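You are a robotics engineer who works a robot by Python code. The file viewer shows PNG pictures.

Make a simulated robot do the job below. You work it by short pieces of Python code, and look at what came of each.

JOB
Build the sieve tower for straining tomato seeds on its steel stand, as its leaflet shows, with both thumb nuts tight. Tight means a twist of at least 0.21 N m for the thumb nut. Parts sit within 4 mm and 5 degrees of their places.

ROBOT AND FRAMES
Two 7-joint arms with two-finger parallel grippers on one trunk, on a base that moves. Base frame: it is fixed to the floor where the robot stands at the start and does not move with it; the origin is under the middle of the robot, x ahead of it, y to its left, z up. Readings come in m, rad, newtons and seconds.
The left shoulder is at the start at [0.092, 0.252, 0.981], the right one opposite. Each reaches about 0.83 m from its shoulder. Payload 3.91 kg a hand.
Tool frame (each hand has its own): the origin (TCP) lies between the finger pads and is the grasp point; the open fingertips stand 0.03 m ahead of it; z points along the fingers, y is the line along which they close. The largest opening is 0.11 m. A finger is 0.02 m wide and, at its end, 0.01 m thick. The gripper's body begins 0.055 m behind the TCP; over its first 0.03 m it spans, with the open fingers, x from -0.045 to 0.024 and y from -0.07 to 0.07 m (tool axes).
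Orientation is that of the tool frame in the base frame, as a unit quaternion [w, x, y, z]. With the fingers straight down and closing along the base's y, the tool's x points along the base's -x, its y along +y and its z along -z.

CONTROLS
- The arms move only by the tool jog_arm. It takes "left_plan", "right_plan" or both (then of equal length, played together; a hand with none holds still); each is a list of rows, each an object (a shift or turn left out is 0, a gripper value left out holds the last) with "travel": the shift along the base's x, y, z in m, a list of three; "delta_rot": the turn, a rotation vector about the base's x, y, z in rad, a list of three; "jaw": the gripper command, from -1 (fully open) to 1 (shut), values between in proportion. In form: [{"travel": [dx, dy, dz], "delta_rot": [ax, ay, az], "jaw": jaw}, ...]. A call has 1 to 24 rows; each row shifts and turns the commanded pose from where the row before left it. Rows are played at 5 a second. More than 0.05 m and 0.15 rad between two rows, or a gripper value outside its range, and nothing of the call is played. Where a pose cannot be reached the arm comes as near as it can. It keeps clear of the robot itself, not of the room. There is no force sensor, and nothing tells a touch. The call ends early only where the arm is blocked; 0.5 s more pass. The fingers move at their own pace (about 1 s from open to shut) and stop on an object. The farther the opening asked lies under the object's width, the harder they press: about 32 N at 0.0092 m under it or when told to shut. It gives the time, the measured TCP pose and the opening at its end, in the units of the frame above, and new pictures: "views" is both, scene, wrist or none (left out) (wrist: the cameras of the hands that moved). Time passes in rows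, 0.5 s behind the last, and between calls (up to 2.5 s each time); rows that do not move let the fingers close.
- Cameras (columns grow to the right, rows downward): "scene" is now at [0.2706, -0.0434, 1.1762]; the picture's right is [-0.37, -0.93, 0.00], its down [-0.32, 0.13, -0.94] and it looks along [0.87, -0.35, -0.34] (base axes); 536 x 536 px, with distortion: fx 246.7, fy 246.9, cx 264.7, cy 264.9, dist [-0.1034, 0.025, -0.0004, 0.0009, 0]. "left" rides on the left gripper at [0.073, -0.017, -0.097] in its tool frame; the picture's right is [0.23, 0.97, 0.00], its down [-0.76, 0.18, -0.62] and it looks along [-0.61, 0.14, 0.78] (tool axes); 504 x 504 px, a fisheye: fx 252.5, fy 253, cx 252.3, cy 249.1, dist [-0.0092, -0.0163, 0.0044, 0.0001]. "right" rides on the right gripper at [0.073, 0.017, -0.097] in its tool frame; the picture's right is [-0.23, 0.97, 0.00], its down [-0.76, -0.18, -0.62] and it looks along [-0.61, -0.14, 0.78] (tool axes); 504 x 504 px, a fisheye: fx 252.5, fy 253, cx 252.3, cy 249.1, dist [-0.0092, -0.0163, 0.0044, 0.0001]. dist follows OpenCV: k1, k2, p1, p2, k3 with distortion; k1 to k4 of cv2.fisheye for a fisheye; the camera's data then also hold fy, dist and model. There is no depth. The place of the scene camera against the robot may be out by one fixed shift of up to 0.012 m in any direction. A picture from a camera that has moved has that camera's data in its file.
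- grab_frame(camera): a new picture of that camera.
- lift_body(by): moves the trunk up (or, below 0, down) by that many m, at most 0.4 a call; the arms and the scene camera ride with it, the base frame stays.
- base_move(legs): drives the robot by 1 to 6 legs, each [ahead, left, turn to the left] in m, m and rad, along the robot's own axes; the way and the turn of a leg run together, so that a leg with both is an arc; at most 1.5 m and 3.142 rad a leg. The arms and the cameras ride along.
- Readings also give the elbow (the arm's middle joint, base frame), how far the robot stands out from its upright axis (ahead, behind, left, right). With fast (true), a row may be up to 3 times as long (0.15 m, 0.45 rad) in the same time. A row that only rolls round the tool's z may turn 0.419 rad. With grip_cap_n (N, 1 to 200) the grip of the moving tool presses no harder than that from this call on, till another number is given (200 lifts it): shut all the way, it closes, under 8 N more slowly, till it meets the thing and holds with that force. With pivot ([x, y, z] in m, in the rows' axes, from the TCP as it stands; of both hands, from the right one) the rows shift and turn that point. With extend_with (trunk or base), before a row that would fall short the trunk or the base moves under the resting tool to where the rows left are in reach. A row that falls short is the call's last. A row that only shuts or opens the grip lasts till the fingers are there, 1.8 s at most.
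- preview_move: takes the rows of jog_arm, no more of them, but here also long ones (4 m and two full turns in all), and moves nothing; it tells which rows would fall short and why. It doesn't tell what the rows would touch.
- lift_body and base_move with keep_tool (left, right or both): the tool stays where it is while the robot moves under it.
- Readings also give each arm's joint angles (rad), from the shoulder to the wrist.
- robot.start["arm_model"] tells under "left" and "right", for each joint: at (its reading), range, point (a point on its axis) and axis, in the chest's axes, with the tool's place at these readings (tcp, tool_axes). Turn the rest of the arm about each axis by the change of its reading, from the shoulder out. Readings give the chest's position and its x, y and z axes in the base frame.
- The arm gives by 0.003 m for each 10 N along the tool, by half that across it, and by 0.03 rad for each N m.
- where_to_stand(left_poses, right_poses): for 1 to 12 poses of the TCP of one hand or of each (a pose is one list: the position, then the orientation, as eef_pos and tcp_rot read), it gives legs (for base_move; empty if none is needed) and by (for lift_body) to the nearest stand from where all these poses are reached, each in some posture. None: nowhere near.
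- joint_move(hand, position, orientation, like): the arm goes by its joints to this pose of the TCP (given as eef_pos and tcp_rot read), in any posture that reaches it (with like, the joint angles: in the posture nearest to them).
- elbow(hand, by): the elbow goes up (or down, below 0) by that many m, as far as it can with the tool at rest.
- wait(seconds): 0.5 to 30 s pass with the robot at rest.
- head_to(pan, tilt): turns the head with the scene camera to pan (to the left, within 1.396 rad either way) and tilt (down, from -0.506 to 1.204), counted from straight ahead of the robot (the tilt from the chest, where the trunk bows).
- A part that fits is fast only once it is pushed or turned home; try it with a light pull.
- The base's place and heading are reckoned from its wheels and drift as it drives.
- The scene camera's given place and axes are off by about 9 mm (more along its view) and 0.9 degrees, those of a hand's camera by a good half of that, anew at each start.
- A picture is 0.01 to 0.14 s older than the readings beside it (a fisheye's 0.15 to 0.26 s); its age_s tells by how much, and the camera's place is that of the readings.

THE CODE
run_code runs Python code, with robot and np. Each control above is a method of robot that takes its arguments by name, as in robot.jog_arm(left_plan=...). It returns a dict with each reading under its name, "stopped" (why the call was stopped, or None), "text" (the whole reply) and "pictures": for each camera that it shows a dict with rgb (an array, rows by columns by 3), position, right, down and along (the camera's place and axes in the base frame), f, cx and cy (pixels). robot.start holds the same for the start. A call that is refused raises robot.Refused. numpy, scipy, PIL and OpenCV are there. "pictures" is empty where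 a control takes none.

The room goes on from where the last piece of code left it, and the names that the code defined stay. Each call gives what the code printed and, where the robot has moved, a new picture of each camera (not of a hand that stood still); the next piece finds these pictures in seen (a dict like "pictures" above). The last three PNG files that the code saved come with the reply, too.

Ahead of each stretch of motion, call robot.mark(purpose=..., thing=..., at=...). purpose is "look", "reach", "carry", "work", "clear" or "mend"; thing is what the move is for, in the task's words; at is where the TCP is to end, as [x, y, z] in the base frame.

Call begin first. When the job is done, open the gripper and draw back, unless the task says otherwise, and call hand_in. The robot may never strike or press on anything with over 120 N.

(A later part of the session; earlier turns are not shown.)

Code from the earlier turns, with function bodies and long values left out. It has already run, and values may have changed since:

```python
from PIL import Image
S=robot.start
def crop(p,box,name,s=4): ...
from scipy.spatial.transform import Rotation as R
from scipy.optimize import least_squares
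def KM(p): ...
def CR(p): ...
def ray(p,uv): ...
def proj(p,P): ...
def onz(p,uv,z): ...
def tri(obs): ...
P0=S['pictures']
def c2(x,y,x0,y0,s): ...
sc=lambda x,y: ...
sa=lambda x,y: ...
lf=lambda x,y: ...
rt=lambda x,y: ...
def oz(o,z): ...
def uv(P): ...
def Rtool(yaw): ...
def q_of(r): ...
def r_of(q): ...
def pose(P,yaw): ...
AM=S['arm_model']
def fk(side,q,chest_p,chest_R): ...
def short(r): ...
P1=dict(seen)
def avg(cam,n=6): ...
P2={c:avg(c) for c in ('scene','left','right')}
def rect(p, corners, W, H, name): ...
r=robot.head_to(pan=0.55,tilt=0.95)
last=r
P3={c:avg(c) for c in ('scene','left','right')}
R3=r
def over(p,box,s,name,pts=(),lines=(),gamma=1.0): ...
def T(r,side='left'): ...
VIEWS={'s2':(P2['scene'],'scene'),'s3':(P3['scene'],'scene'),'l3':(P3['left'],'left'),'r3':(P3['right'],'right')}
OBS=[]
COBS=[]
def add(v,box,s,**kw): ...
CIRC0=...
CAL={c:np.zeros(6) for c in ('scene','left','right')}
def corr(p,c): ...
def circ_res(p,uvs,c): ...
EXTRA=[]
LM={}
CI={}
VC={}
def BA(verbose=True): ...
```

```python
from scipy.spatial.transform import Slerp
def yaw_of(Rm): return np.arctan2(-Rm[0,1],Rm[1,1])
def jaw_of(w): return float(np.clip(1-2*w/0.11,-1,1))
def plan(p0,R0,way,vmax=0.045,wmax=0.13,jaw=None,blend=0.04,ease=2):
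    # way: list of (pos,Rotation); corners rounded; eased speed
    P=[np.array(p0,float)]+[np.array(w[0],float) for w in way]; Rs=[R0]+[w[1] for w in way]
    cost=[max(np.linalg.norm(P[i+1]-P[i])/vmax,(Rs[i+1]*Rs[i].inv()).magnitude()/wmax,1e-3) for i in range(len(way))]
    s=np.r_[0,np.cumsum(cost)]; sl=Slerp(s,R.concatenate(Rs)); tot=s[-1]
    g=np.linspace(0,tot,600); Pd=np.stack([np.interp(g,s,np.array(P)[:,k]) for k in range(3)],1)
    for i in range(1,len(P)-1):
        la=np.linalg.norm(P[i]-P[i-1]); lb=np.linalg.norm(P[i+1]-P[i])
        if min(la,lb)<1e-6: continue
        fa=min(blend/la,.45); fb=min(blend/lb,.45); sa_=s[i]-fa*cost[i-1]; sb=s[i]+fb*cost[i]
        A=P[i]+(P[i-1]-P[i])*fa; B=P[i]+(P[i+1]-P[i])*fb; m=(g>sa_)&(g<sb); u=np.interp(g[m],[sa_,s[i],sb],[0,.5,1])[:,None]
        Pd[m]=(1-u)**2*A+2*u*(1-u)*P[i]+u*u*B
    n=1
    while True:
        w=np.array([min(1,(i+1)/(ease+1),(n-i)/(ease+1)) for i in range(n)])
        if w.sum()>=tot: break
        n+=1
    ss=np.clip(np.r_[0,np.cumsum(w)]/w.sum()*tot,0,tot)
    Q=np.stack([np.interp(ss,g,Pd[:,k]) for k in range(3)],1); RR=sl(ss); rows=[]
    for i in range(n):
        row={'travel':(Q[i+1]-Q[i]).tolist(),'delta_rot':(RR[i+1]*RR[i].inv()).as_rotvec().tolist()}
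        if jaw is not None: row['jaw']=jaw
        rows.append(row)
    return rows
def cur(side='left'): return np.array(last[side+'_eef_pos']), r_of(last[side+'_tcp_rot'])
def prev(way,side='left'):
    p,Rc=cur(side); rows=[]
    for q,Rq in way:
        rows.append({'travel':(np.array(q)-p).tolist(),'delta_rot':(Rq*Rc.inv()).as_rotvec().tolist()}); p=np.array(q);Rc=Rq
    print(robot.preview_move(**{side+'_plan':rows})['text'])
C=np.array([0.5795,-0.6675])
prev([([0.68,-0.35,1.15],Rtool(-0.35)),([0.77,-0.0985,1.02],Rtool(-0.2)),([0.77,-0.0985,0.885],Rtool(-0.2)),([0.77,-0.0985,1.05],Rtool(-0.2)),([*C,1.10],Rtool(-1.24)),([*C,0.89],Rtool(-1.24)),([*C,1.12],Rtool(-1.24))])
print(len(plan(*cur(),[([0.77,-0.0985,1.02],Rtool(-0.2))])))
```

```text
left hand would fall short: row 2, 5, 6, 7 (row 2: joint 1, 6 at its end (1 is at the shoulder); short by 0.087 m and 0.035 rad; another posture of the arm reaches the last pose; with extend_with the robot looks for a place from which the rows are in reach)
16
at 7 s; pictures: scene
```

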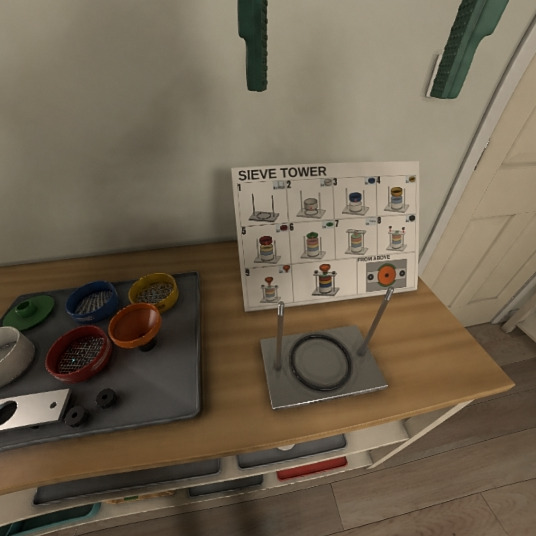

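```python
def chest(r=None):
    r=r or last; M=np.array(r['chest axes']).T; u,_,vt=np.linalg.svd(M); return np.array(r['chest position']),u@vt
def ik(side,P,Rm,q0,ch=None,w=1e-3,qref=None):
    ch=ch or chest(); rg=np.array(AM[side]['range']); qref=q0 if qref is None else qref
    def f(q):
        p,M,_=fk(side,q,*ch); return np.r_[(p-P),0.2*R.from_matrix(M@Rm.T).as_rotvec(),w*(q-qref)]
    s=least_squares(f,np.clip(q0,rg[:,0]+1e-3,rg[:,1]-1e-3),bounds=(rg[:,0],rg[:,1]),max_nfev=60)
    return s.x,np.linalg.norm(s.fun[:6])
rng=np.random.default_rng(0); rg=np.array(AM['left']['range'])
def sols(P,yaw,side='left',n=40,top=10):
    out=[]
    for i in range(n):
        q,e=ik(side,np.array(P),Rtool(yaw).as_matrix(),rng.uniform(rg[:,0],rg[:,1]),w=1e-4)
        if e<1e-3: out.append((np.minimum(q-rg[:,0],rg[:,1]-q).min(),q,fk(side,q,*chest())[2][3]))
    out.sort(key=lambda a:-a[0])
    for m,q,el in out[:top]: print('  %.2f'%m,q.round(2),el.round(2))
for P,y in [([0.77,-0.0985,1.02],-0.2),([0.77,-0.0985,0.885],-0.2),([*C,1.10],-1.24),([*C,0.89],-1.24)]:
    print(P,y); sols(P,y,top=14)
```

```text
[0.77, -0.0985, 1.02] -0.2
  0.29 [ 2.37 -0.11  1.38  1.89  1.27  1.69  1.65] [ 0.66 -0.38  1.16]
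  0.28 [ 2.4  -0.12  1.42  1.89  1.24  1.66  1.66] [ 0.65 -0.38  1.17]
  0.27 [ 2.45 -0.13  1.46  1.89 -1.93 -1.61 -1.46] [ 0.65 -0.38  1.19]
  0.27 [ 2.47 -0.13  1.48  1.89 -1.95 -1.58 -1.45] [ 0.65 -0.38  1.19]
  0.23 [ 1.29  1.8  -0.48  1.89 -1.32  1.77 -2.6 ] [0.53 0.08 1.14]
  0.21 [ 2.27 -0.09  1.29  1.89  1.33  1.8   1.62] [ 0.67 -0.38  1.13]
  0.21 [ 1.35  1.78 -0.52  1.89  1.81 -1.8   0.54] [0.53 0.08 1.13]
  0.20 [ 0.72  2.37 -0.47  1.89  2.3  -1.19  0.23] [0.5  0.   1.31]
  0.17 [ 1.45  1.75 -0.59  1.89  1.78 -1.84  0.55] [0.54 0.08 1.12]
  0.16 [ 0.7   2.4  -0.49  1.89  2.34 -1.16  0.2 ] [ 0.49 -0.01  1.31]
  0.15 [ 2.82 -0.11  1.8   1.89 -2.22 -1.26 -1.27] [ 0.61 -0.35  1.29]
  0.14 [ 1.54  1.73 -0.66  1.89 -1.37  1.87 -2.58] [0.54 0.08 1.11]
  0.10 [ 1.71  1.7  -0.8   1.89  1.74 -1.91  0.57] [0.54 0.08 1.1 ]
  0.08 [ 1.85  1.68 -0.92  1.89  1.73 -1.93  0.57] [0.54 0.08 1.1 ]
[0.77, -0.0985, 0.885] -0.2
  0.54 [ 1.6   1.77 -1.14  1.98  1.63 -1.46  0.55] [0.53 0.09 1.11]
  0.54 [ 1.36  1.8  -0.95  1.98  1.67 -1.4   0.55] [0.53 0.09 1.13]
  0.54 [ 1.05  1.88 -0.73  1.98  1.74 -1.28  0.53] [0.53 0.08 1.16]
  0.41 [ 2.07  1.75 -1.54  1.98 -1.57  1.56 -2.59] [0.53 0.09 1.08]
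  0.41 [ 2.25  1.75 -1.69  1.98  1.55 -1.59  0.55] [0.53 0.09 1.07]
  0.41 [ 1.96  1.75 -1.44  1.98 -1.55  1.54 -2.59] [0.53 0.09 1.09]
  0.41 [ 1.4   1.8  -0.98  1.98 -1.48  1.41 -2.59] [0.53 0.09 1.12]
  0.39 [ 1.05  1.88 -0.73  1.98 -1.4   1.28 -2.61] [0.53 0.08 1.16]
  0.38 [-0.73  1.38  1.32  1.98  1.54 -1.62  0.55] [0.53 0.09 1.06]
  0.37 [-0.67  1.38  1.27  1.98  1.53 -1.64  0.55] [0.53 0.09 1.06]
  0.34 [ 0.76  2.02 -0.59  1.98 -1.27  1.09 -2.66] [0.54 0.05 1.21]
  0.33 [-0.49  1.37  1.12  1.98 -1.64  1.68 -2.59] [0.53 0.09 1.04]
  0.31 [ 2.38 -0.09  1.8   1.98 -1.74 -1.29 -1.51] [ 0.66 -0.38  1.16]
  0.29 [ 0.61  2.13 -0.56  1.98 -1.16  0.97 -2.71] [0.54 0.03 1.24]
[np.float64(0.5795), np.float64(-0.6675), 1.1] -1.24
  0.31 [ 2.66  0.06 -1.63  1.34  2.1  -1.66  0.58] [ 0.63 -0.37  1.25]
  0.25 [ 2.56  0.06 -1.5   1.34  1.99 -1.75  0.62] [ 0.64 -0.37  1.22]
  0.24 [ 2.73  0.05 -1.73  1.34  2.19 -1.6   0.53] [ 0.62 -0.36  1.26]
  0.17 [ 2.48  0.05 -1.38  1.34  1.88 -1.84  0.66] [ 0.65 -0.38  1.2 ]
  0.15 [ 2.46  0.05 -1.36  1.34 -1.28  1.86 -2.48] [ 0.65 -0.38  1.19]
  0.11 [ 2.43  0.04 -1.31  1.34 -1.32  1.89 -2.47] [ 0.65 -0.39  1.19]
  0.07 [ 2.9   0.   -1.98  1.34 -0.72  1.46 -2.74] [ 0.58 -0.36  1.3 ]
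  0.01 [ 2.33  0.01 -1.18  1.34 -1.43  2.   -2.45] [ 0.65 -0.4   1.16]
  0.00 [ 2.33  0.   -1.17  1.34 -1.45  2.01 -2.45] [ 0.65 -0.4   1.16]
  0.00 [ 2.33  0.   -1.17  1.34  1.7  -2.01  0.7 ] [ 0.65 -0.4   1.16]
  0.00 [ 2.33  0.   -1.17  1.34  1.7  -2.01  0.7 ] [ 0.65 -0.4   1.16]
  0.00 [ 2.33  0.   -1.17  1.34  1.7  -2.01  0.7 ] [ 0.65 -0.4   1.16]
  0.00 [ 2.33  0.   -1.17  1.34  1.7  -2.01  0.7 ] [ 0.65 -0.4   1.16]
  0.00 [ 2.33  0.   -1.17  1.34  1.7  -2.01  0.7 ] [ 0.65 -0.4   1.16]
[np.float64(0.5795), np.float64(-0.6675), 0.89] -1.24
  0.51 [ 2.23  0.11 -1.69  1.57  1.68 -1.46  0.74] [ 0.67 -0.38  1.11]
  0.50 [ 2.19  0.11 -1.65  1.57 -1.5   1.5  -2.4 ] [ 0.68 -0.37  1.1 ]
  0.49 [ 2.31  0.09 -1.79  1.57  1.77 -1.38  0.73] [ 0.67 -0.38  1.13]
  0.48 [ 2.37  0.08 -1.86  1.57 -1.31  1.31 -2.43] [ 0.66 -0.38  1.15]
  0.43 [ 2.5   0.03 -2.02  1.57 -1.15  1.17 -2.48] [ 0.65 -0.39  1.19]
  0.42 [ 2.11  0.11 -1.55  1.57  1.56 -1.59  0.75] [ 0.68 -0.37  1.07]
  0.42 [ 2.11  0.11 -1.55  1.57 -1.58  1.59 -2.39] [ 0.68 -0.37  1.07]
  0.35 [ 2.05  0.11 -1.48  1.57 -1.64  1.65 -2.4 ] [ 0.68 -0.38  1.06]
  0.26 [ 2.7  -0.1  -2.27  1.57  2.31 -0.95  0.5 ] [ 0.6  -0.41  1.24]
  0.19 [ 1.9   0.08 -1.3   1.57  1.35 -1.81  0.72] [ 0.67 -0.38  1.01]
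  0.15 [ 1.86  0.07 -1.26  1.57  1.3  -1.86  0.71] [ 0.66 -0.38  1.  ]
  0.01 [ 1.73  0.02 -1.1   1.57 -2.    2.   -2.48] [ 0.64 -0.39  0.96]
  0.00 [ 1.72  0.01 -1.09  1.57  1.14 -2.01  0.65] [ 0.64 -0.39  0.96]
  0.00 [ 1.72  0.01 -1.09  1.57  1.14 -2.01  0.65] [ 0.64 -0.39  0.96]
at 7 s; pictures: none, as the robot has not moved
```

```python
Pp=np.array([0.77,-0.0985])
for way in ([([*Pp,1.02],Rtool(-0.2))],
            [([*Pp,0.98],Rtool(-0.5))],
            [([0.62,-0.45,1.10],Rtool(-0.5)),([*Pp,0.98],Rtool(-0.5))],
            [([0.62,-0.45,1.10],Rtool(-0.5)),([0.78,-0.3,1.0],Rtool(-0.5)),([*Pp,0.98],Rtool(-0.5)),([*Pp,0.885],Rtool(-0.5)),([*Pp,0.98],Rtool(-0.5)),([0.68,-0.45,1.09],Rtool(-0.9)),([*C,1.09],Rtool(-1.24)),([*C,0.89],Rtool(-1.24))],
            [([*C,1.09],Rtool(-1.24)),([*C,0.89],Rtool(-1.24))]):
    prev(way)
r_=robot.preview_move(left_plan=plan(*cur(),[([*Pp,1.0],Rtool(-0.5))])); print({k:v for k,v in r_.items() if k!='pictures'})
```

```text
left hand would fall short: row 1 (row 1: joint 1, 6 at its end (1 is at the shoulder); short by 0.082 m and 0.035 rad; another posture of the arm reaches the last pose; with extend_with the robot looks for a place from which the rows are in reach)
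every row is in reach
every row is in reach
every row is in reach
every row is in reach
{'stopped': None, 'text': 'every row is in reach', 'every row is in reach': ''}
at 7 s; pictures: scene
```

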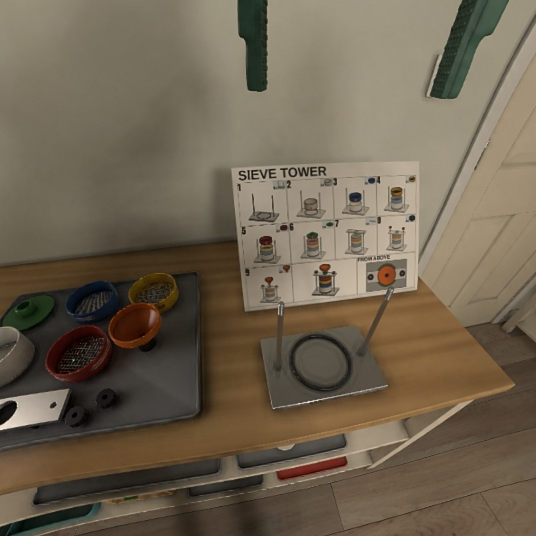

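```python
LOG=[]
def run(rows,side='left',check=True,**kw):
    global last
    for i in range(0,len(rows),24):
        part=rows[i:i+24]
        if check:
            t_=robot.preview_move(**{side+'_plan':part})['text']
            if 'every row' not in t_: print('PREVIEW',t_); raise RuntimeError('not reachable')
        last=robot.jog_arm(**{side+'_plan':part},**kw); LOG.append(last)
        if last['stopped'] or 'short' in last['text']: print(last['text']); break
    p,Rc=cur(side); rv=(Rc*Rtool(yaw_of(Rc.as_matrix())).inv()).as_rotvec()
    print('t',last['t'],'p',p,'yaw %.3f'%yaw_of(Rc.as_matrix()),'tilt',rv[:2].round(4),'w',last[side+'_grip_width'],'q',last[side+'_joint angles'],'chest',last['chest position'])
    return last
def go(way,side='left',check=True,kw={},**k): return run(plan(*cur(side),way,**k),side,check,**kw)
SN={}
def snap(name,cam='left',n=4):
    p=avg(cam,n); p['rd']={k:v for k,v in last.items() if k not in('pictures','text')}; SN[name]=p; return p
def cal(p,cam='left',v=None): return corr(p,CAL[cam]+(VC.get(v,0) if v else 0))
robot.mark(purpose='reach',thing='white pan',at=[*Pp,0.885])
go([([*Pp,0.985],Rtool(-0.35))])
p=snap('l4'); s=snap('s4','scene')
def circ(c,n=40):
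    a=np.linspace(0,2*np.pi,n,endpoint=False); return np.c_[c[0]+c[3]*np.cos(a),c[1]+c[3]*np.sin(a),np.full(n,c[2])]
over(cal(p),(0,0,504,380),3,'a.png',pts=list(LM.values()),lines=[circ(c) for c in CI.values()],gamma=0.7)
```

```text
t 10.7 p [ 0.7707 -0.0974  0.9837] yaw -0.352 tilt [-0.0059  0.001 ] w 0.11 q [2.419, 1.703, -1.522, 1.93, -1.48, 1.904, -2.726] chest [0.2434, -0.4219, 1.0828]
at 11 s; pictures: scene, left, a.png
```

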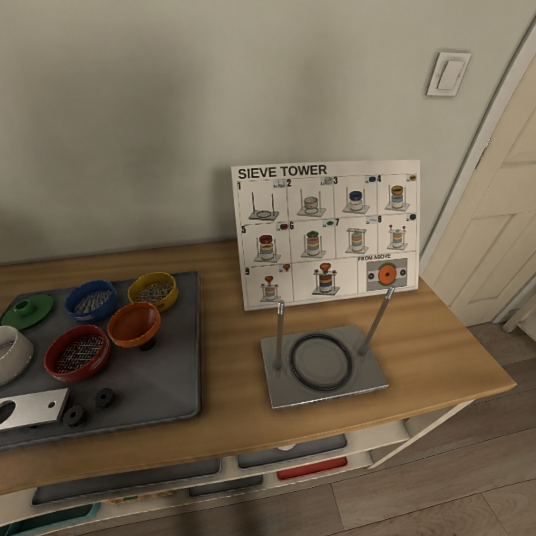

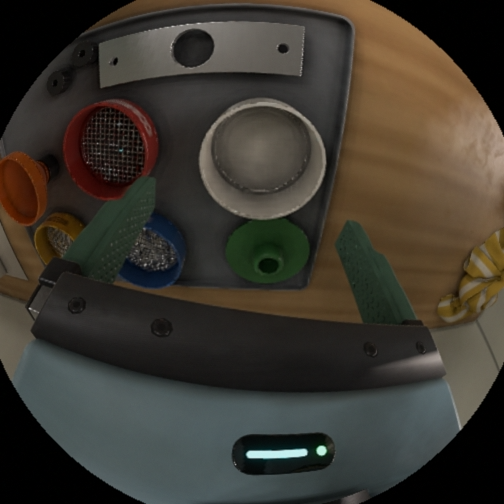

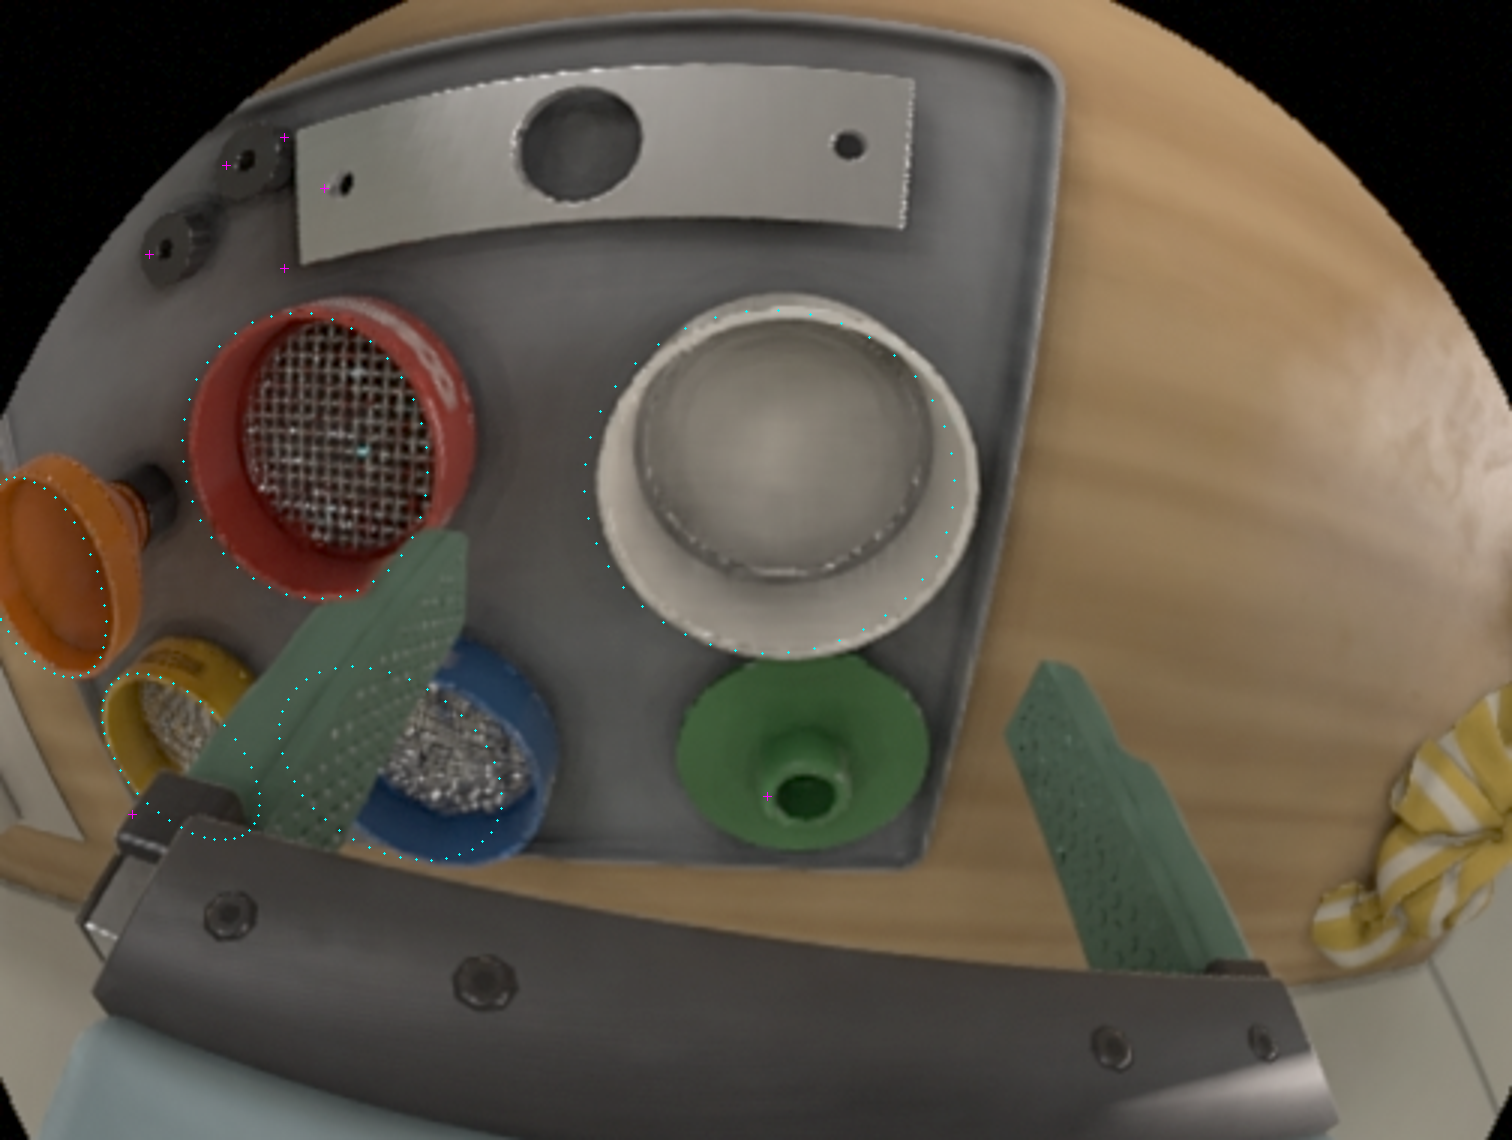

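```python
over(SN['l4'],(0,10,200,230),6,'a.png',gamma=0.6)
over(SN['l4'],(180,10,380,290),5,'b.png',gamma=0.6)
a=Image.fromarray((255*(P3['left']['rgb']/255.)**.6).astype(np.uint8)); b=Image.fromarray((255*(P1['left']['rgb']/255.)**.6).astype(np.uint8)); c=Image.fromarray((255*(SN['l4']['rgb']/255.)**.6).astype(np.uint8))
im=Image.new('RGB',(1500,1000))
for i,x in enumerate((a,b,c)):
    im.paste(x.crop((115,170,165,220)).resize((500,500),Image.BICUBIC),(500*i,0)); im.paste(x.crop((325,210,375,260)).resize((500,500),Image.BICUBIC),(500*i,500))
im.save('c.png')
```

```text
at 11 s; pictures: a.png, b.png, c.png
```

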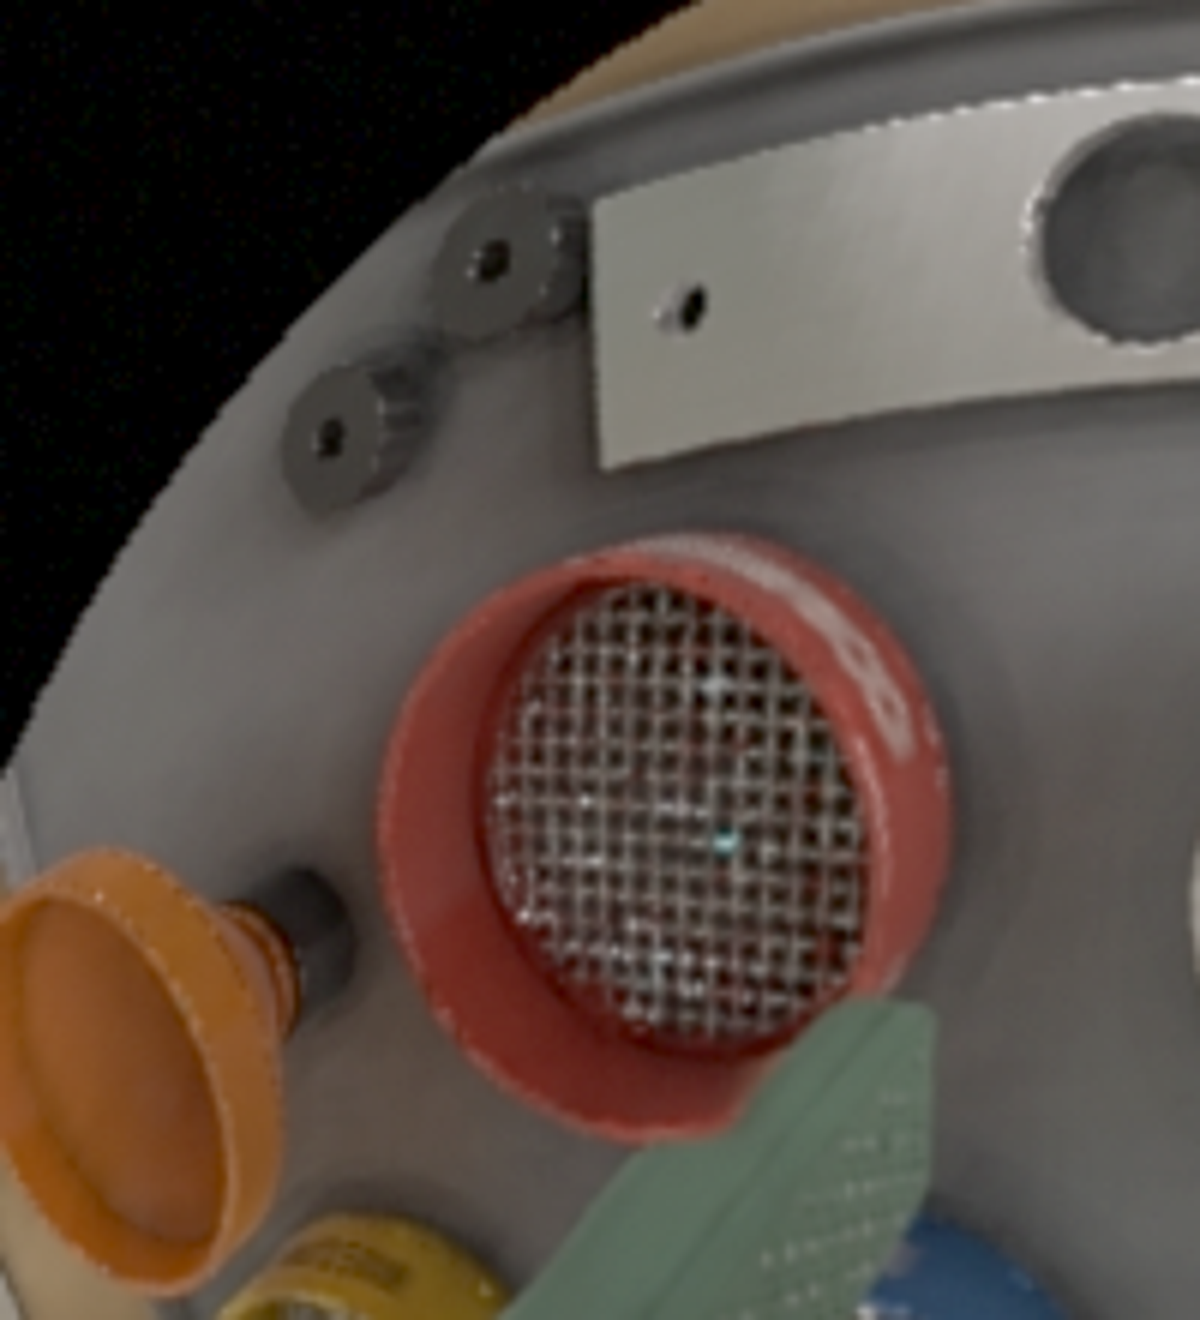

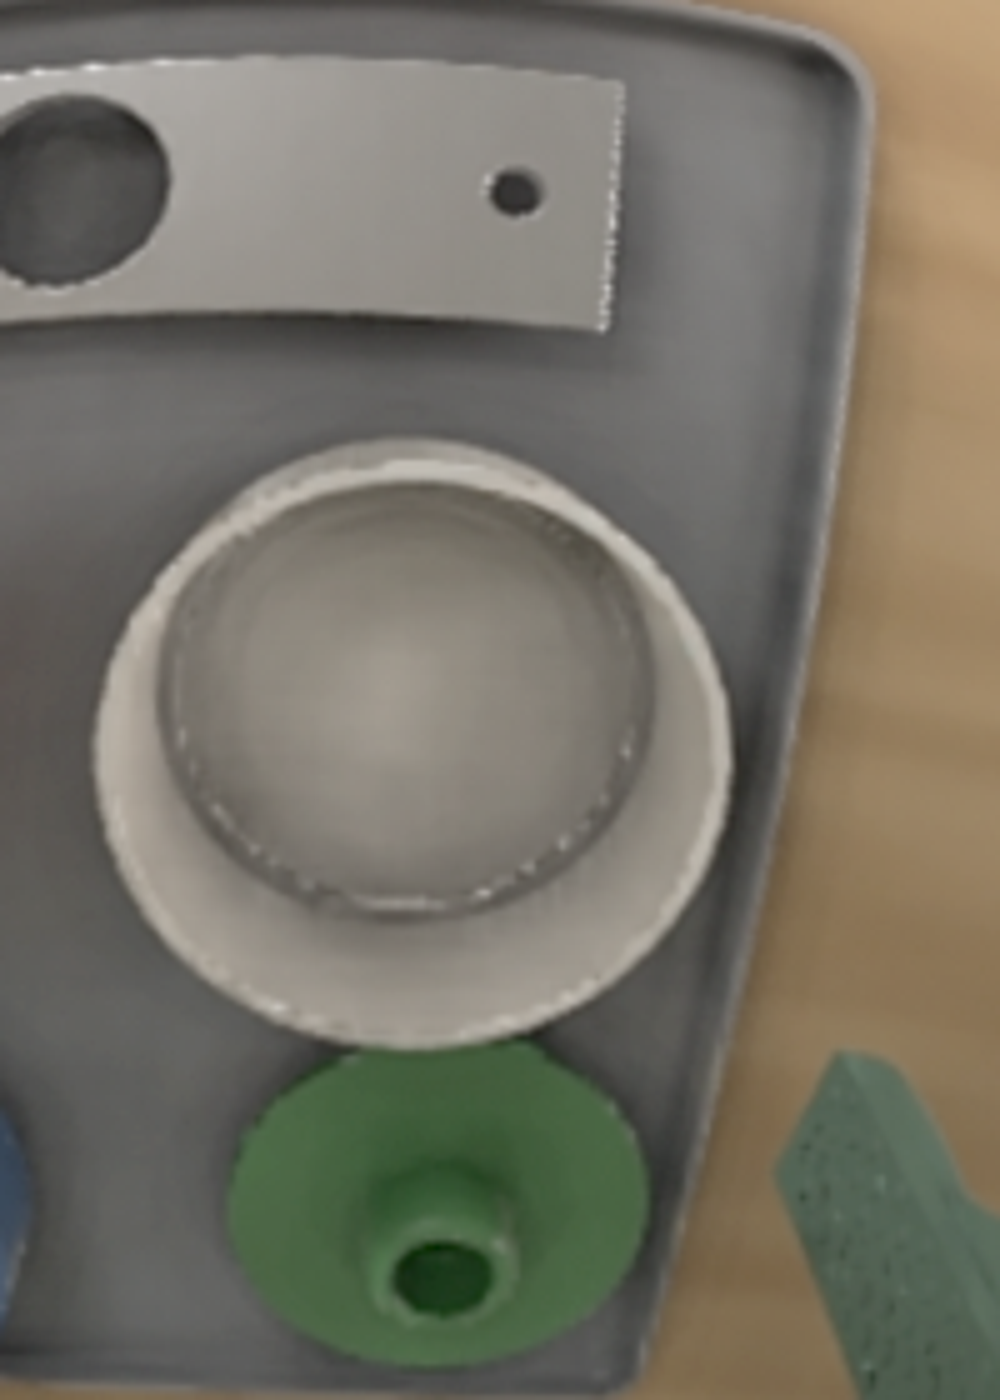

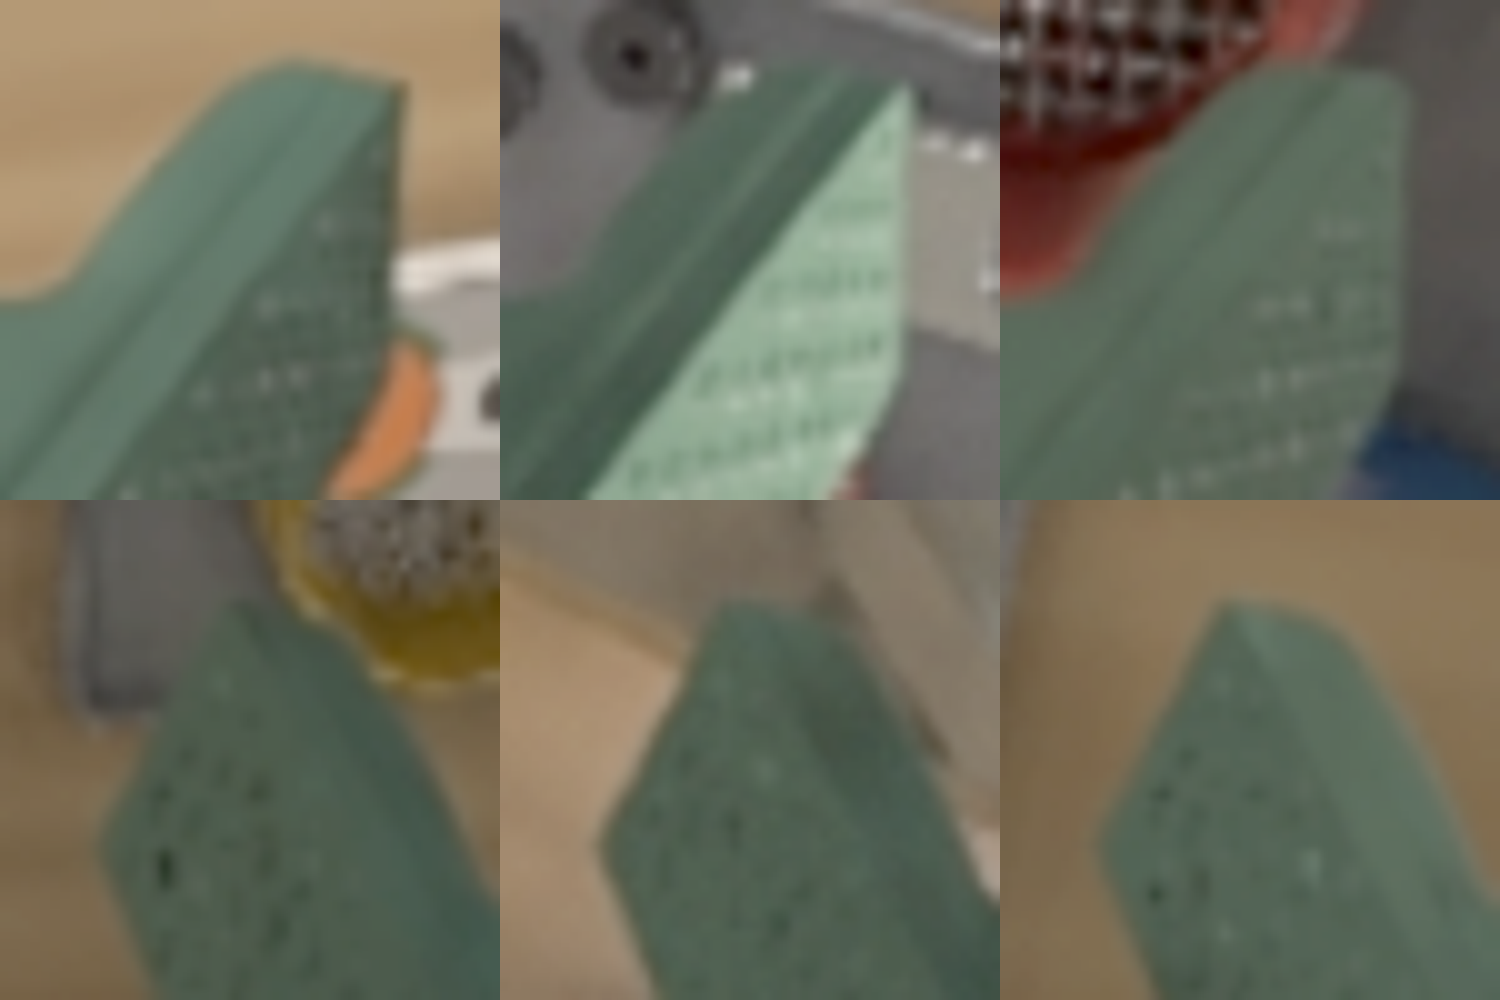

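```python
from scipy.ndimage import map_coordinates, gaussian_filter1d
def mount(p,rd,side='left'):
    t,Rt=T(rd,side); return Rt.T@(p['position']-t),Rt.T@CR(p)
ms=[mount(P0['left'],S),mount(P3['left'],R3),mount(SN['l4'],last)]
for m in ms: print(m[0],R.from_matrix(m[1]@ms[0][1].T).as_rotvec())
MP=np.mean([m[0] for m in ms],0); MR=R.from_matrix([m[1] for m in ms]).mean().as_matrix()
TOOLCAM=dict(P0['left']); TOOLCAM['position']=MP; TOOLCAM['right'],TOOLCAM['down'],TOOLCAM['along']=MR.T
FOBS=[(0.11,np.array([[155.5,177.8],[154.2,208.],[346.9,219.5],[334.3,244.2]]))]
def fing_res(cal_,lm,ci,show):
    a,db,z,_=ci['fing']; out=[(a-0.0095)/0.001,db/0.0008,(z-0.03)/0.0008,_/0.001]
    for w,uvs in FOBS:
        b=w/2+db; Pt=np.array([[a,-b,z],[-a,-b,z],[a,b,z],[-a,b,z]]); m=~np.isnan(uvs[:,0])
        e=(proj(corr(TOOLCAM,cal_['left']),Pt)-uvs)[m]
        if show: print('fing',w,e.round(1).tolist())
        out+=list(e.ravel()/0.5)
    return np.array(out)
CIRC0['fing']=[0.0095,0,0.03,0]; COBS.append(('none','fing',None)); EXTRA.append(fing_res)
def edges(p,c,a0=0,a1=360,n=60,rng_=3,sign=0,chan=None):
    # sub-pixel edge points near the projected circle c; sign>0: brighter outside
    a=np.radians(np.linspace(a0,a1,n,endpoint=False)); nn=np.c_[np.cos(a),np.sin(a),np.zeros(n)]
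    Q=np.array([c[0],c[1],c[2]])+nn*c[3]; u=proj(p,Q); tq=proj(p,Q+1e-4*np.c_[-nn[:,1],nn[:,0],nn[:,2]])-u; tq/=np.linalg.norm(tq,axis=1)[:,None]
    nq=np.c_[tq[:,1],-tq[:,0]]; nq*=np.sign(((proj(p,Q+1e-4*nn)-u)*nq).sum(1))[:,None]
    s=np.arange(-rng_,rng_+.01,.1); img=p['rgb'].astype(float); out=[]
    for i in range(n):
        pr=0
        for k in(-1,0,1):
            xy=u[i]+s[:,None]*nq[i]+k*tq[i]; pr=pr+np.stack([map_coordinates(img[...,ch],[xy[:,1],xy[:,0]],order=1) for ch in range(3)],1)
        g=gaussian_filter1d(pr,5,axis=0,order=1,mode='nearest')
        g=np.linalg.norm(g,axis=1) if (sign==0 and chan is None) else (g@np.array(chan if chan is not None else [1,1,1.]))*(sign or 1)
        j=g.argmax()
        if 2<j<len(s)-3 and g[j]>0.5: out.append(u[i]+s[j]*nq[i])
    return np.array(out)
VIEWS['l4']=(SN['l4'],'left')
add('l4',(0,10),6,nutA=(329,439),nutB=(491,260),barR=(682,308),barFR=(593,203),barBR=(603,471),
   red=[(382,830),(420,680),(520,578),(650,555),(770,630),(855,750),(884,900),(640,1138),(500,1075),(415,960)],
   fun=[(20,905),(80,895),(160,975),(215,1080),(228,1200),(190,1285),(100,1275),(30,1200)])
add('l4',(180,10),5,barL=(516,192),lidT=(443,1279),pan=[(97,760),(140,610),(250,500),(410,461),(560,505),(680,615),(728,760),(680,915),(560,1015),(420,1047),(260,1010),(140,895)])
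add('l4',(0,0),3,blue=[(445,862),(500,852),(535,810),(535,770),(505,715),(390,850)],yel=[(105,720),(118,685),(150,675),(185,690),(120,770)])
# drop my poorest blue picks of the far view
COBS[:]=[o for o in COBS if not(o[0]=='l3' and o[1]=='blue')]
EXTRA.append(lambda cal,lm,ci,show:np.array([lm['barR'][2]-lm['barL'][2],lm['barR'][2]-lm['barFR'][2],lm['barR'][2]-lm['barBR'][2],ci['red'][2]-ci['blue'][2],ci['red'][2]-ci['yel'][2],ci['red'][3]-ci['blue'][3],ci['red'][3]-ci['yel'][3],ci['red'][3]-ci['pan'][3],
    np.linalg.norm(lm['barR']-lm['barL'])-np.linalg.norm(lm['rodLt']-lm['rodRt'])])/0.0004)
BA()
```

```text
[ 0.0744 -0.0174 -0.0993] [0. 0. 0.]
[ 0.0729 -0.0173 -0.0964] [-0.0031  0.0024  0.    ]
[ 0.0734 -0.0167 -0.0982] [-0.0032  0.0044  0.0024]
s2 {} rms 0.20
s3 {} rms 0.26
    s3 red 1.02
    s3 blue 0.46
    s3 yel 0.31
    s3 fun 0.37
    s3 pan 0.46
l3 {'stFL': (-0.7, -0.2)} rms 0.25
    l3 pan 0.45
    l3 red 0.39
    l3 yel 0.25
    l3 fun 0.55
r3 {} rms 0.26
l4 {} rms 0.09
    l4 red 0.73
    l4 fun 0.45
    l4 pan 0.78
    l4 blue 0.97
    l4 yel 0.43
fing 0.11 [[0.1, 0.2], [0.1, -0.0], [0.1, -0.2], [-0.1, -0.1]]
scene [ 0.0008 -0.0042 -0.0077  0.0059 -0.01    0.0003] [0.0012 0.0015 0.0015 0.0029 0.0026 0.002 ]
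left [-0.0007 -0.      0.0071 -0.0016  0.0084 -0.0064] [0.0003 0.0006 0.0016 0.0027 0.0018 0.0016]
right [ 0.0031 -0.0049 -0.005   0.0008  0.0042 -0.0029] [0.0023 0.0021 0.0027 0.0036 0.0039 0.0031]
stFL [ 0.5352 -0.5526  0.8312] [0.0012 0.0009 0.0027]
stFR [ 0.4977 -0.7484  0.8313] [0.0012 0.0012 0.0027]
stBL [ 0.6626 -0.5764  0.8313] [0.0014 0.0008 0.0027]
stBR [ 0.6249 -0.7723  0.8312] [0.0015 0.0013 0.0027]
rodLt [ 0.5951 -0.5858  1.0063] [0.0012 0.0007 0.0021]
rodRt [ 0.5656 -0.7392  1.0062] [0.0012 0.001  0.0021]
nutA [ 0.6363 -0.2965  0.8405] [0.0011 0.0008 0.0018]
nutB [ 0.6202 -0.2517  0.8405] [0.0011 0.0007 0.0018]
barR [ 0.6471 -0.2147  0.842 ] [0.001  0.0007 0.0018]
lidT [ 0.9012 -0.0936  0.8555] [0.0017 0.0008 0.0022]
barFR [ 0.6198 -0.2288  0.8418] [0.001  0.0007 0.0018]
barBR [ 0.6696 -0.2356  0.842 ] [0.001  0.0007 0.0018]
trBR [ 0.9013 -0.491   0.835 ] [0.0038 0.0012 0.004 ]
barL [ 0.6713 -0.0602  0.842 ] [0.001  0.0007 0.0018]
blue [ 0.8709 -0.2479  0.8588  0.0515] [0.0015 0.0008 0.0018 0.0004]
fing [ 0.0096  0.0009  0.0295 -0.    ] [0.0002 0.0007 0.0008 0.001 ]
fun [ 0.7334 -0.3624  0.8966  0.0437] [0.0011 0.0007 0.0018 0.0003]
pan [ 0.7704 -0.089   0.8785  0.0521] [0.0011 0.0006 0.0019 0.0003]
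red [ 0.7356 -0.2444  0.8586  0.052 ] [0.0011 0.0007 0.0018 0.0002]
yel [ 0.8513 -0.3861  0.8587  0.0519] [0.0014 0.0009 0.0018 0.0003]
at 11 s; pictures: none, as the robot has not moved
```

```python
def fitc(obs,c0,free=(0,1,3)):
    c0=np.array(c0,float); free=list(free)
    def f(x):
        c=c0.copy(); c[free]=x; return np.concatenate([circ_res(p,u,c) for p,u in obs])
    s=least_squares(f,c0[free],loss='soft_l1',f_scale=0.4,x_scale=1e-3); c=c0.copy(); c[free]=s.x
    return c,round(float(np.sqrt((s.fun**2).mean())),2)
def ctcp(p):
    Rt=CR(p)@MR.T; return p['position']-Rt@MP, R.from_matrix(Rt)
p=cal(SN['l4'],'left','l4')
e=edges(p,CI['pan']+[0,0,0,.0005],-130,110,80,sign=-1)
print(fitc([(p,e)],CI['pan']), ctcp(SN['l4'])[0])
Cs=(LM['rodLt']+LM['rodRt'])/2; print(Cs, np.linalg.norm(LM['rodLt']-LM['rodRt']), np.arctan2(*(LM['rodLt']-LM['rodRt'])[:2]*[-1,1]))
for v in ('s2','s3','l3'):
    q=cal(VIEWS[v][0],VIEWS[v][1],v)
    for nm,rr,sg in(('in',.0505,-1),('out',.056,1)):
        e=edges(q,[Cs[0],Cs[1],0.834,rr],rng_=2.5,sign=sg); print(v,nm,fitc([(q,e)],[Cs[0],Cs[1],0.834,rr]))
prev([([0.7704,-0.089,0.93],Rtool(-0.5)),([0.7704,-0.089,0.885],Rtool(-0.5)),([0.7704,-0.089,0.96],Rtool(-0.5)),([0.64,-0.48,1.09],Rtool(-1.0)),([*Cs[:2],1.09],Rtool(-1.24)),([*Cs[:2],0.89],Rtool(-1.24))])
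```

```text
(array([ 0.7703, -0.0888,  0.8785,  0.0526]), 0.13) [ 0.7709 -0.097   0.9838]
[ 0.5803 -0.6625  1.0063] 0.15619433557964227 -0.19024129143326968
s2 in (array([ 0.5788, -0.6619,  0.834 ,  0.0486]), 1.1)
s2 out (array([ 0.5808, -0.6631,  0.834 ,  0.056 ]), 0.6)
s3 in (array([ 0.5798, -0.6627,  0.834 ,  0.0478]), 0.75)
s3 out (array([ 0.5803, -0.6634,  0.834 ,  0.0562]), 0.58)
l3 in (array([ 0.5803, -0.6626,  0.834 ,  0.0482]), 0.43)
l3 out (array([ 0.5818, -0.6638,  0.834 ,  0.0553]), 0.36)
every row is in reach
at 11 s; pictures: scene
```

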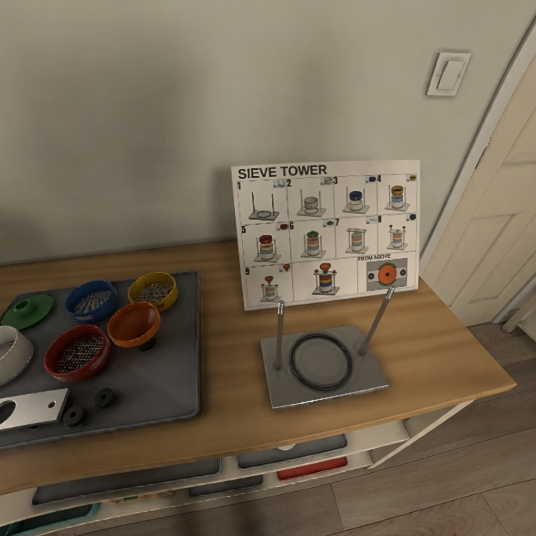

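```python
MP=np.array([0.0733,-0.0171,-0.0973]); TOOLCAM['position']=MP
def cur(side='left'):
    p=np.array(last[side+'_eef_pos']); Rc=r_of(last[side+'_tcp_rot'])
    return p,Rc
def rep(p):
    t,Rt=ctcp(p); rd=p['rd']; y=yaw_of(Rt.as_matrix())
    print('cam tcp',t,'yaw %.4f'%y,'tilt',(Rt*Rtool(y).inv()).as_rotvec()[:2],'| reading-cam',np.array(rd['left_eef_pos'])-t,(r_of(rd['left_tcp_rot'])*Rt.inv()).as_rotvec())
rep(SN['l4'])
go([([0.7703,-0.0888,0.918],Rtool(-0.45))],vmax=0.025)
p=snap('l5'); rep(p)
q=cal(p); e=edges(q,[0.7703,-0.0888,0.8785,0.0526],-130,110,80,sign=-1); c,_=fitc([(q,e)],CI['pan']); print(c,_,fitc([(q,e)],[0.7703,-0.0888,0.8785,0.0526],free=(0,1,2)))
over(q,(0,0,504,380),3,'a.png',pts=list(LM.values()),lines=[circ(c)],gamma=0.7)
```

```text
cam tcp [ 0.7706 -0.0969  0.9844] yaw -0.3532 tilt [-0.0042  0.0026] | reading-cam [ 0.0001 -0.0005 -0.0007] [-0.0017 -0.0016  0.0016]
t 12.1 p [ 0.7697 -0.0893  0.9199] yaw -0.452 tilt [ 0.0039 -0.0009] w 0.11 q [2.304, 1.761, -1.611, 1.963, -1.553, 1.714, -2.862] chest [0.2435, -0.422, 1.0828]
cam tcp [ 0.771  -0.0878  0.9197] yaw -0.4521 tilt [0.0064 0.0002] | reading-cam [-0.0013 -0.0015  0.0002] [-0.0025 -0.0011  0.0004]
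[ 0.7711 -0.0883  0.8785  0.0525] 0.16 (array([ 0.7712, -0.0884,  0.8782,  0.0526]), 0.16)
at 12 s; pictures: scene, left, a.png
```

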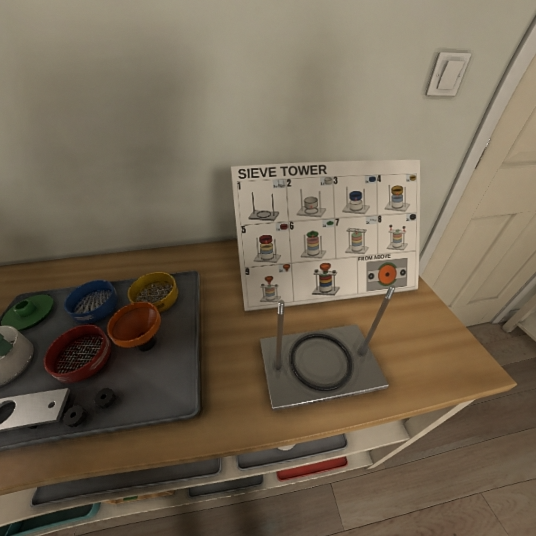

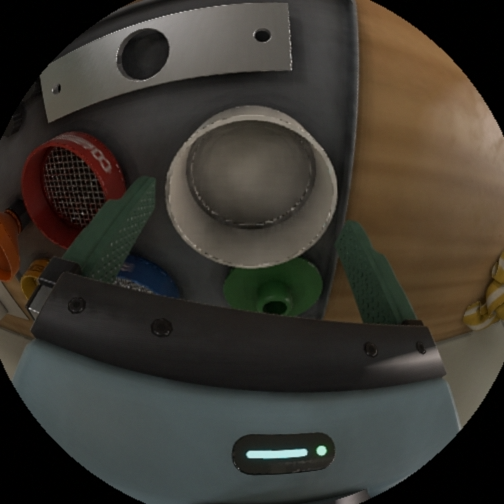

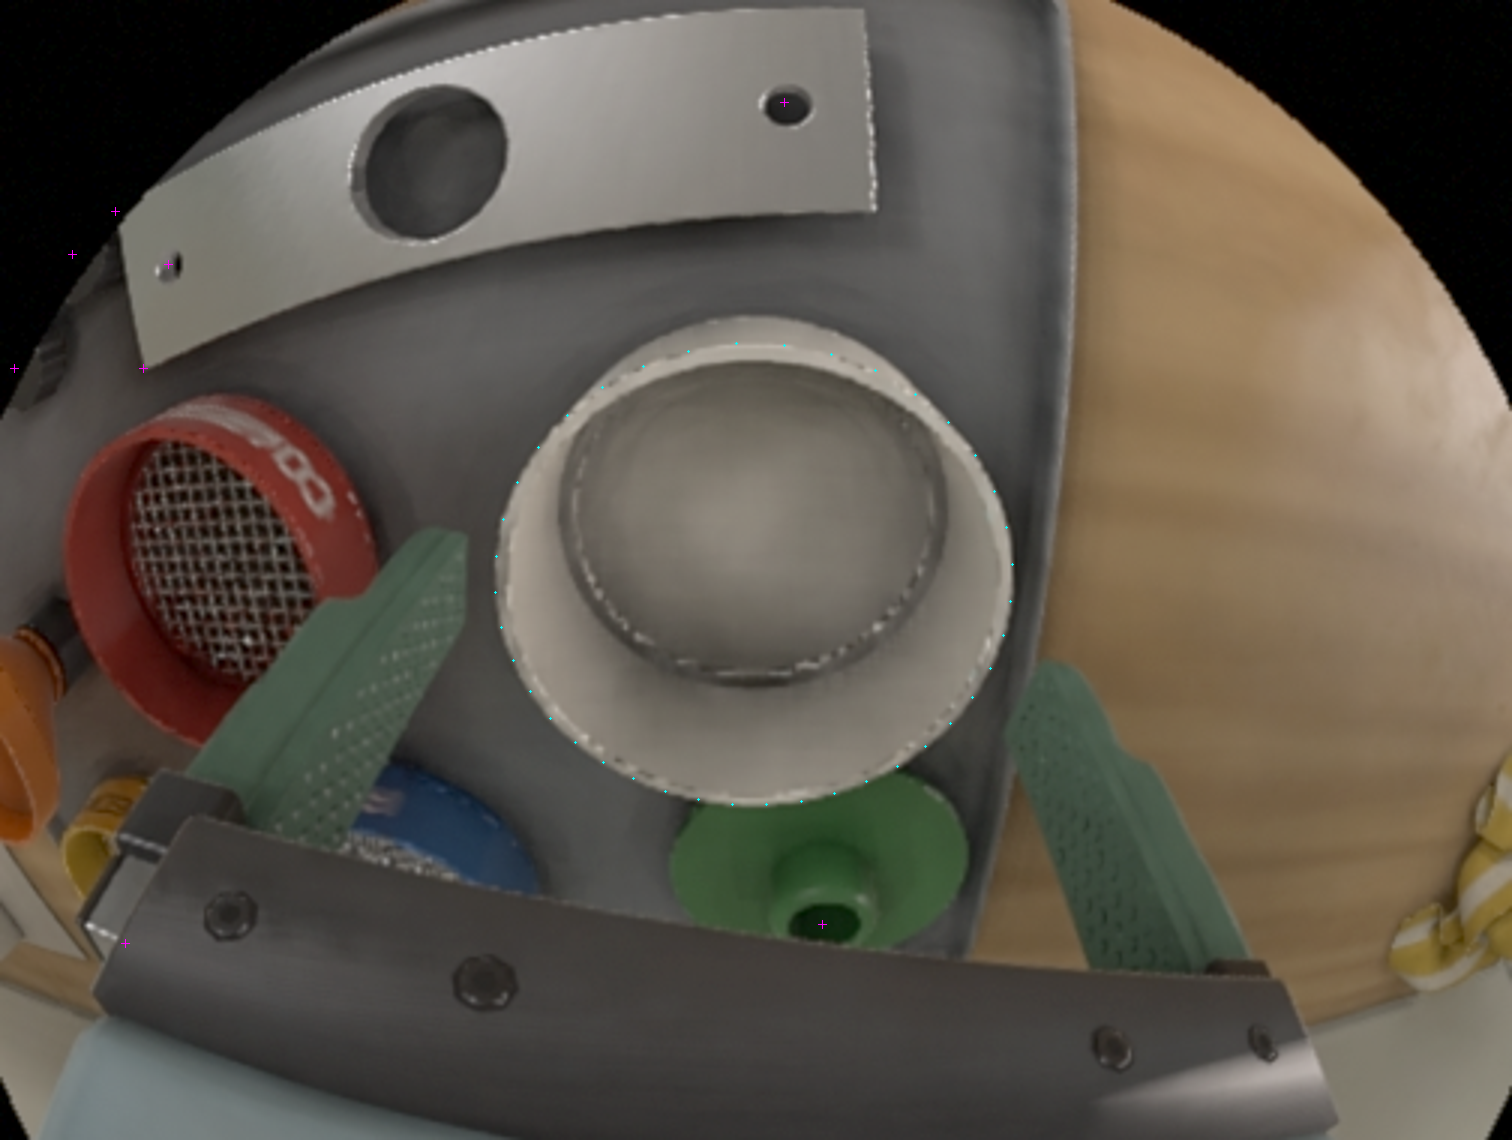

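```python
CMD={'left':[np.array([0.7696,-0.0899,0.9193]),R.from_rotvec([0.0059,-0.001,0])*Rtool(-0.448)]}
def go(way,side='left',check=True,kw={},pre=[],post=[],**k):
    rows=pre+plan(*CMD[side],way,**k)+post
    r=run(rows,side,check,**kw); CMD[side]=[np.array(way[-1][0],float),way[-1][1]]; return r
def prev(way,side='left'):
    p,Rc=CMD[side]; rows=[]
    for q,Rq in way:
        rows.append({'travel':(np.array(q)-p).tolist(),'delta_rot':(Rq*Rc.inv()).as_rotvec().tolist()}); p=np.array(q);Rc=Rq
    print(robot.preview_move(**{side+'_plan':rows})['text'])
go([([0.7697,-0.0900,0.8862],Rtool(-0.448))],vmax=0.015,post=[{}])
p=snap('l6'); rep(p)
q=cal(p); e=edges(q,[0.7711,-0.0883,0.8785,0.0526],-95,40,60,sign=-1); print(fitc([(q,e)],[0.7711,-0.0883,0.8785,0.0526],free=(0,1)))
run([{'jaw':1.0}]); p=snap('l7'); rep(p)
over(cal(p),(0,0,504,380),3,'a.png',pts=list(LM.values()),lines=[circ([0.7711,-0.0883,0.8785,0.0526])],gamma=0.7)
```

```text
t 13.4 p [ 0.7707 -0.0906  0.8858] yaw -0.452 tilt [ 0.0039 -0.0009] w 0.11 q [2.243, 1.766, -1.663, 1.969, -1.585, 1.606, -2.862] chest [0.2435, -0.4219, 1.0828]
cam tcp [ 0.7732 -0.0908  0.8867] yaw -0.4519 tilt [ 0.0059 -0.0001] | reading-cam [-0.0025  0.0002 -0.0009] [-0.002  -0.0008  0.0003]
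(array([ 0.7719, -0.0894,  0.8785,  0.0526]), 0.26)
t 14.6 p [ 0.7706 -0.0907  0.8861] yaw -0.454 tilt [0. 0.] w 0.1042 q [2.241, 1.768, -1.662, 1.967, -1.581, 1.606, -2.864] chest [0.2434, -0.422, 1.0828]
cam tcp [ 0.772  -0.0895  0.8871] yaw -0.4519 tilt [ 0.0013 -0.0005] | reading-cam [-0.0014 -0.0012 -0.001 ] [-0.0013  0.0005 -0.0021]
at 15 s; pictures: scene, left, a.png
```

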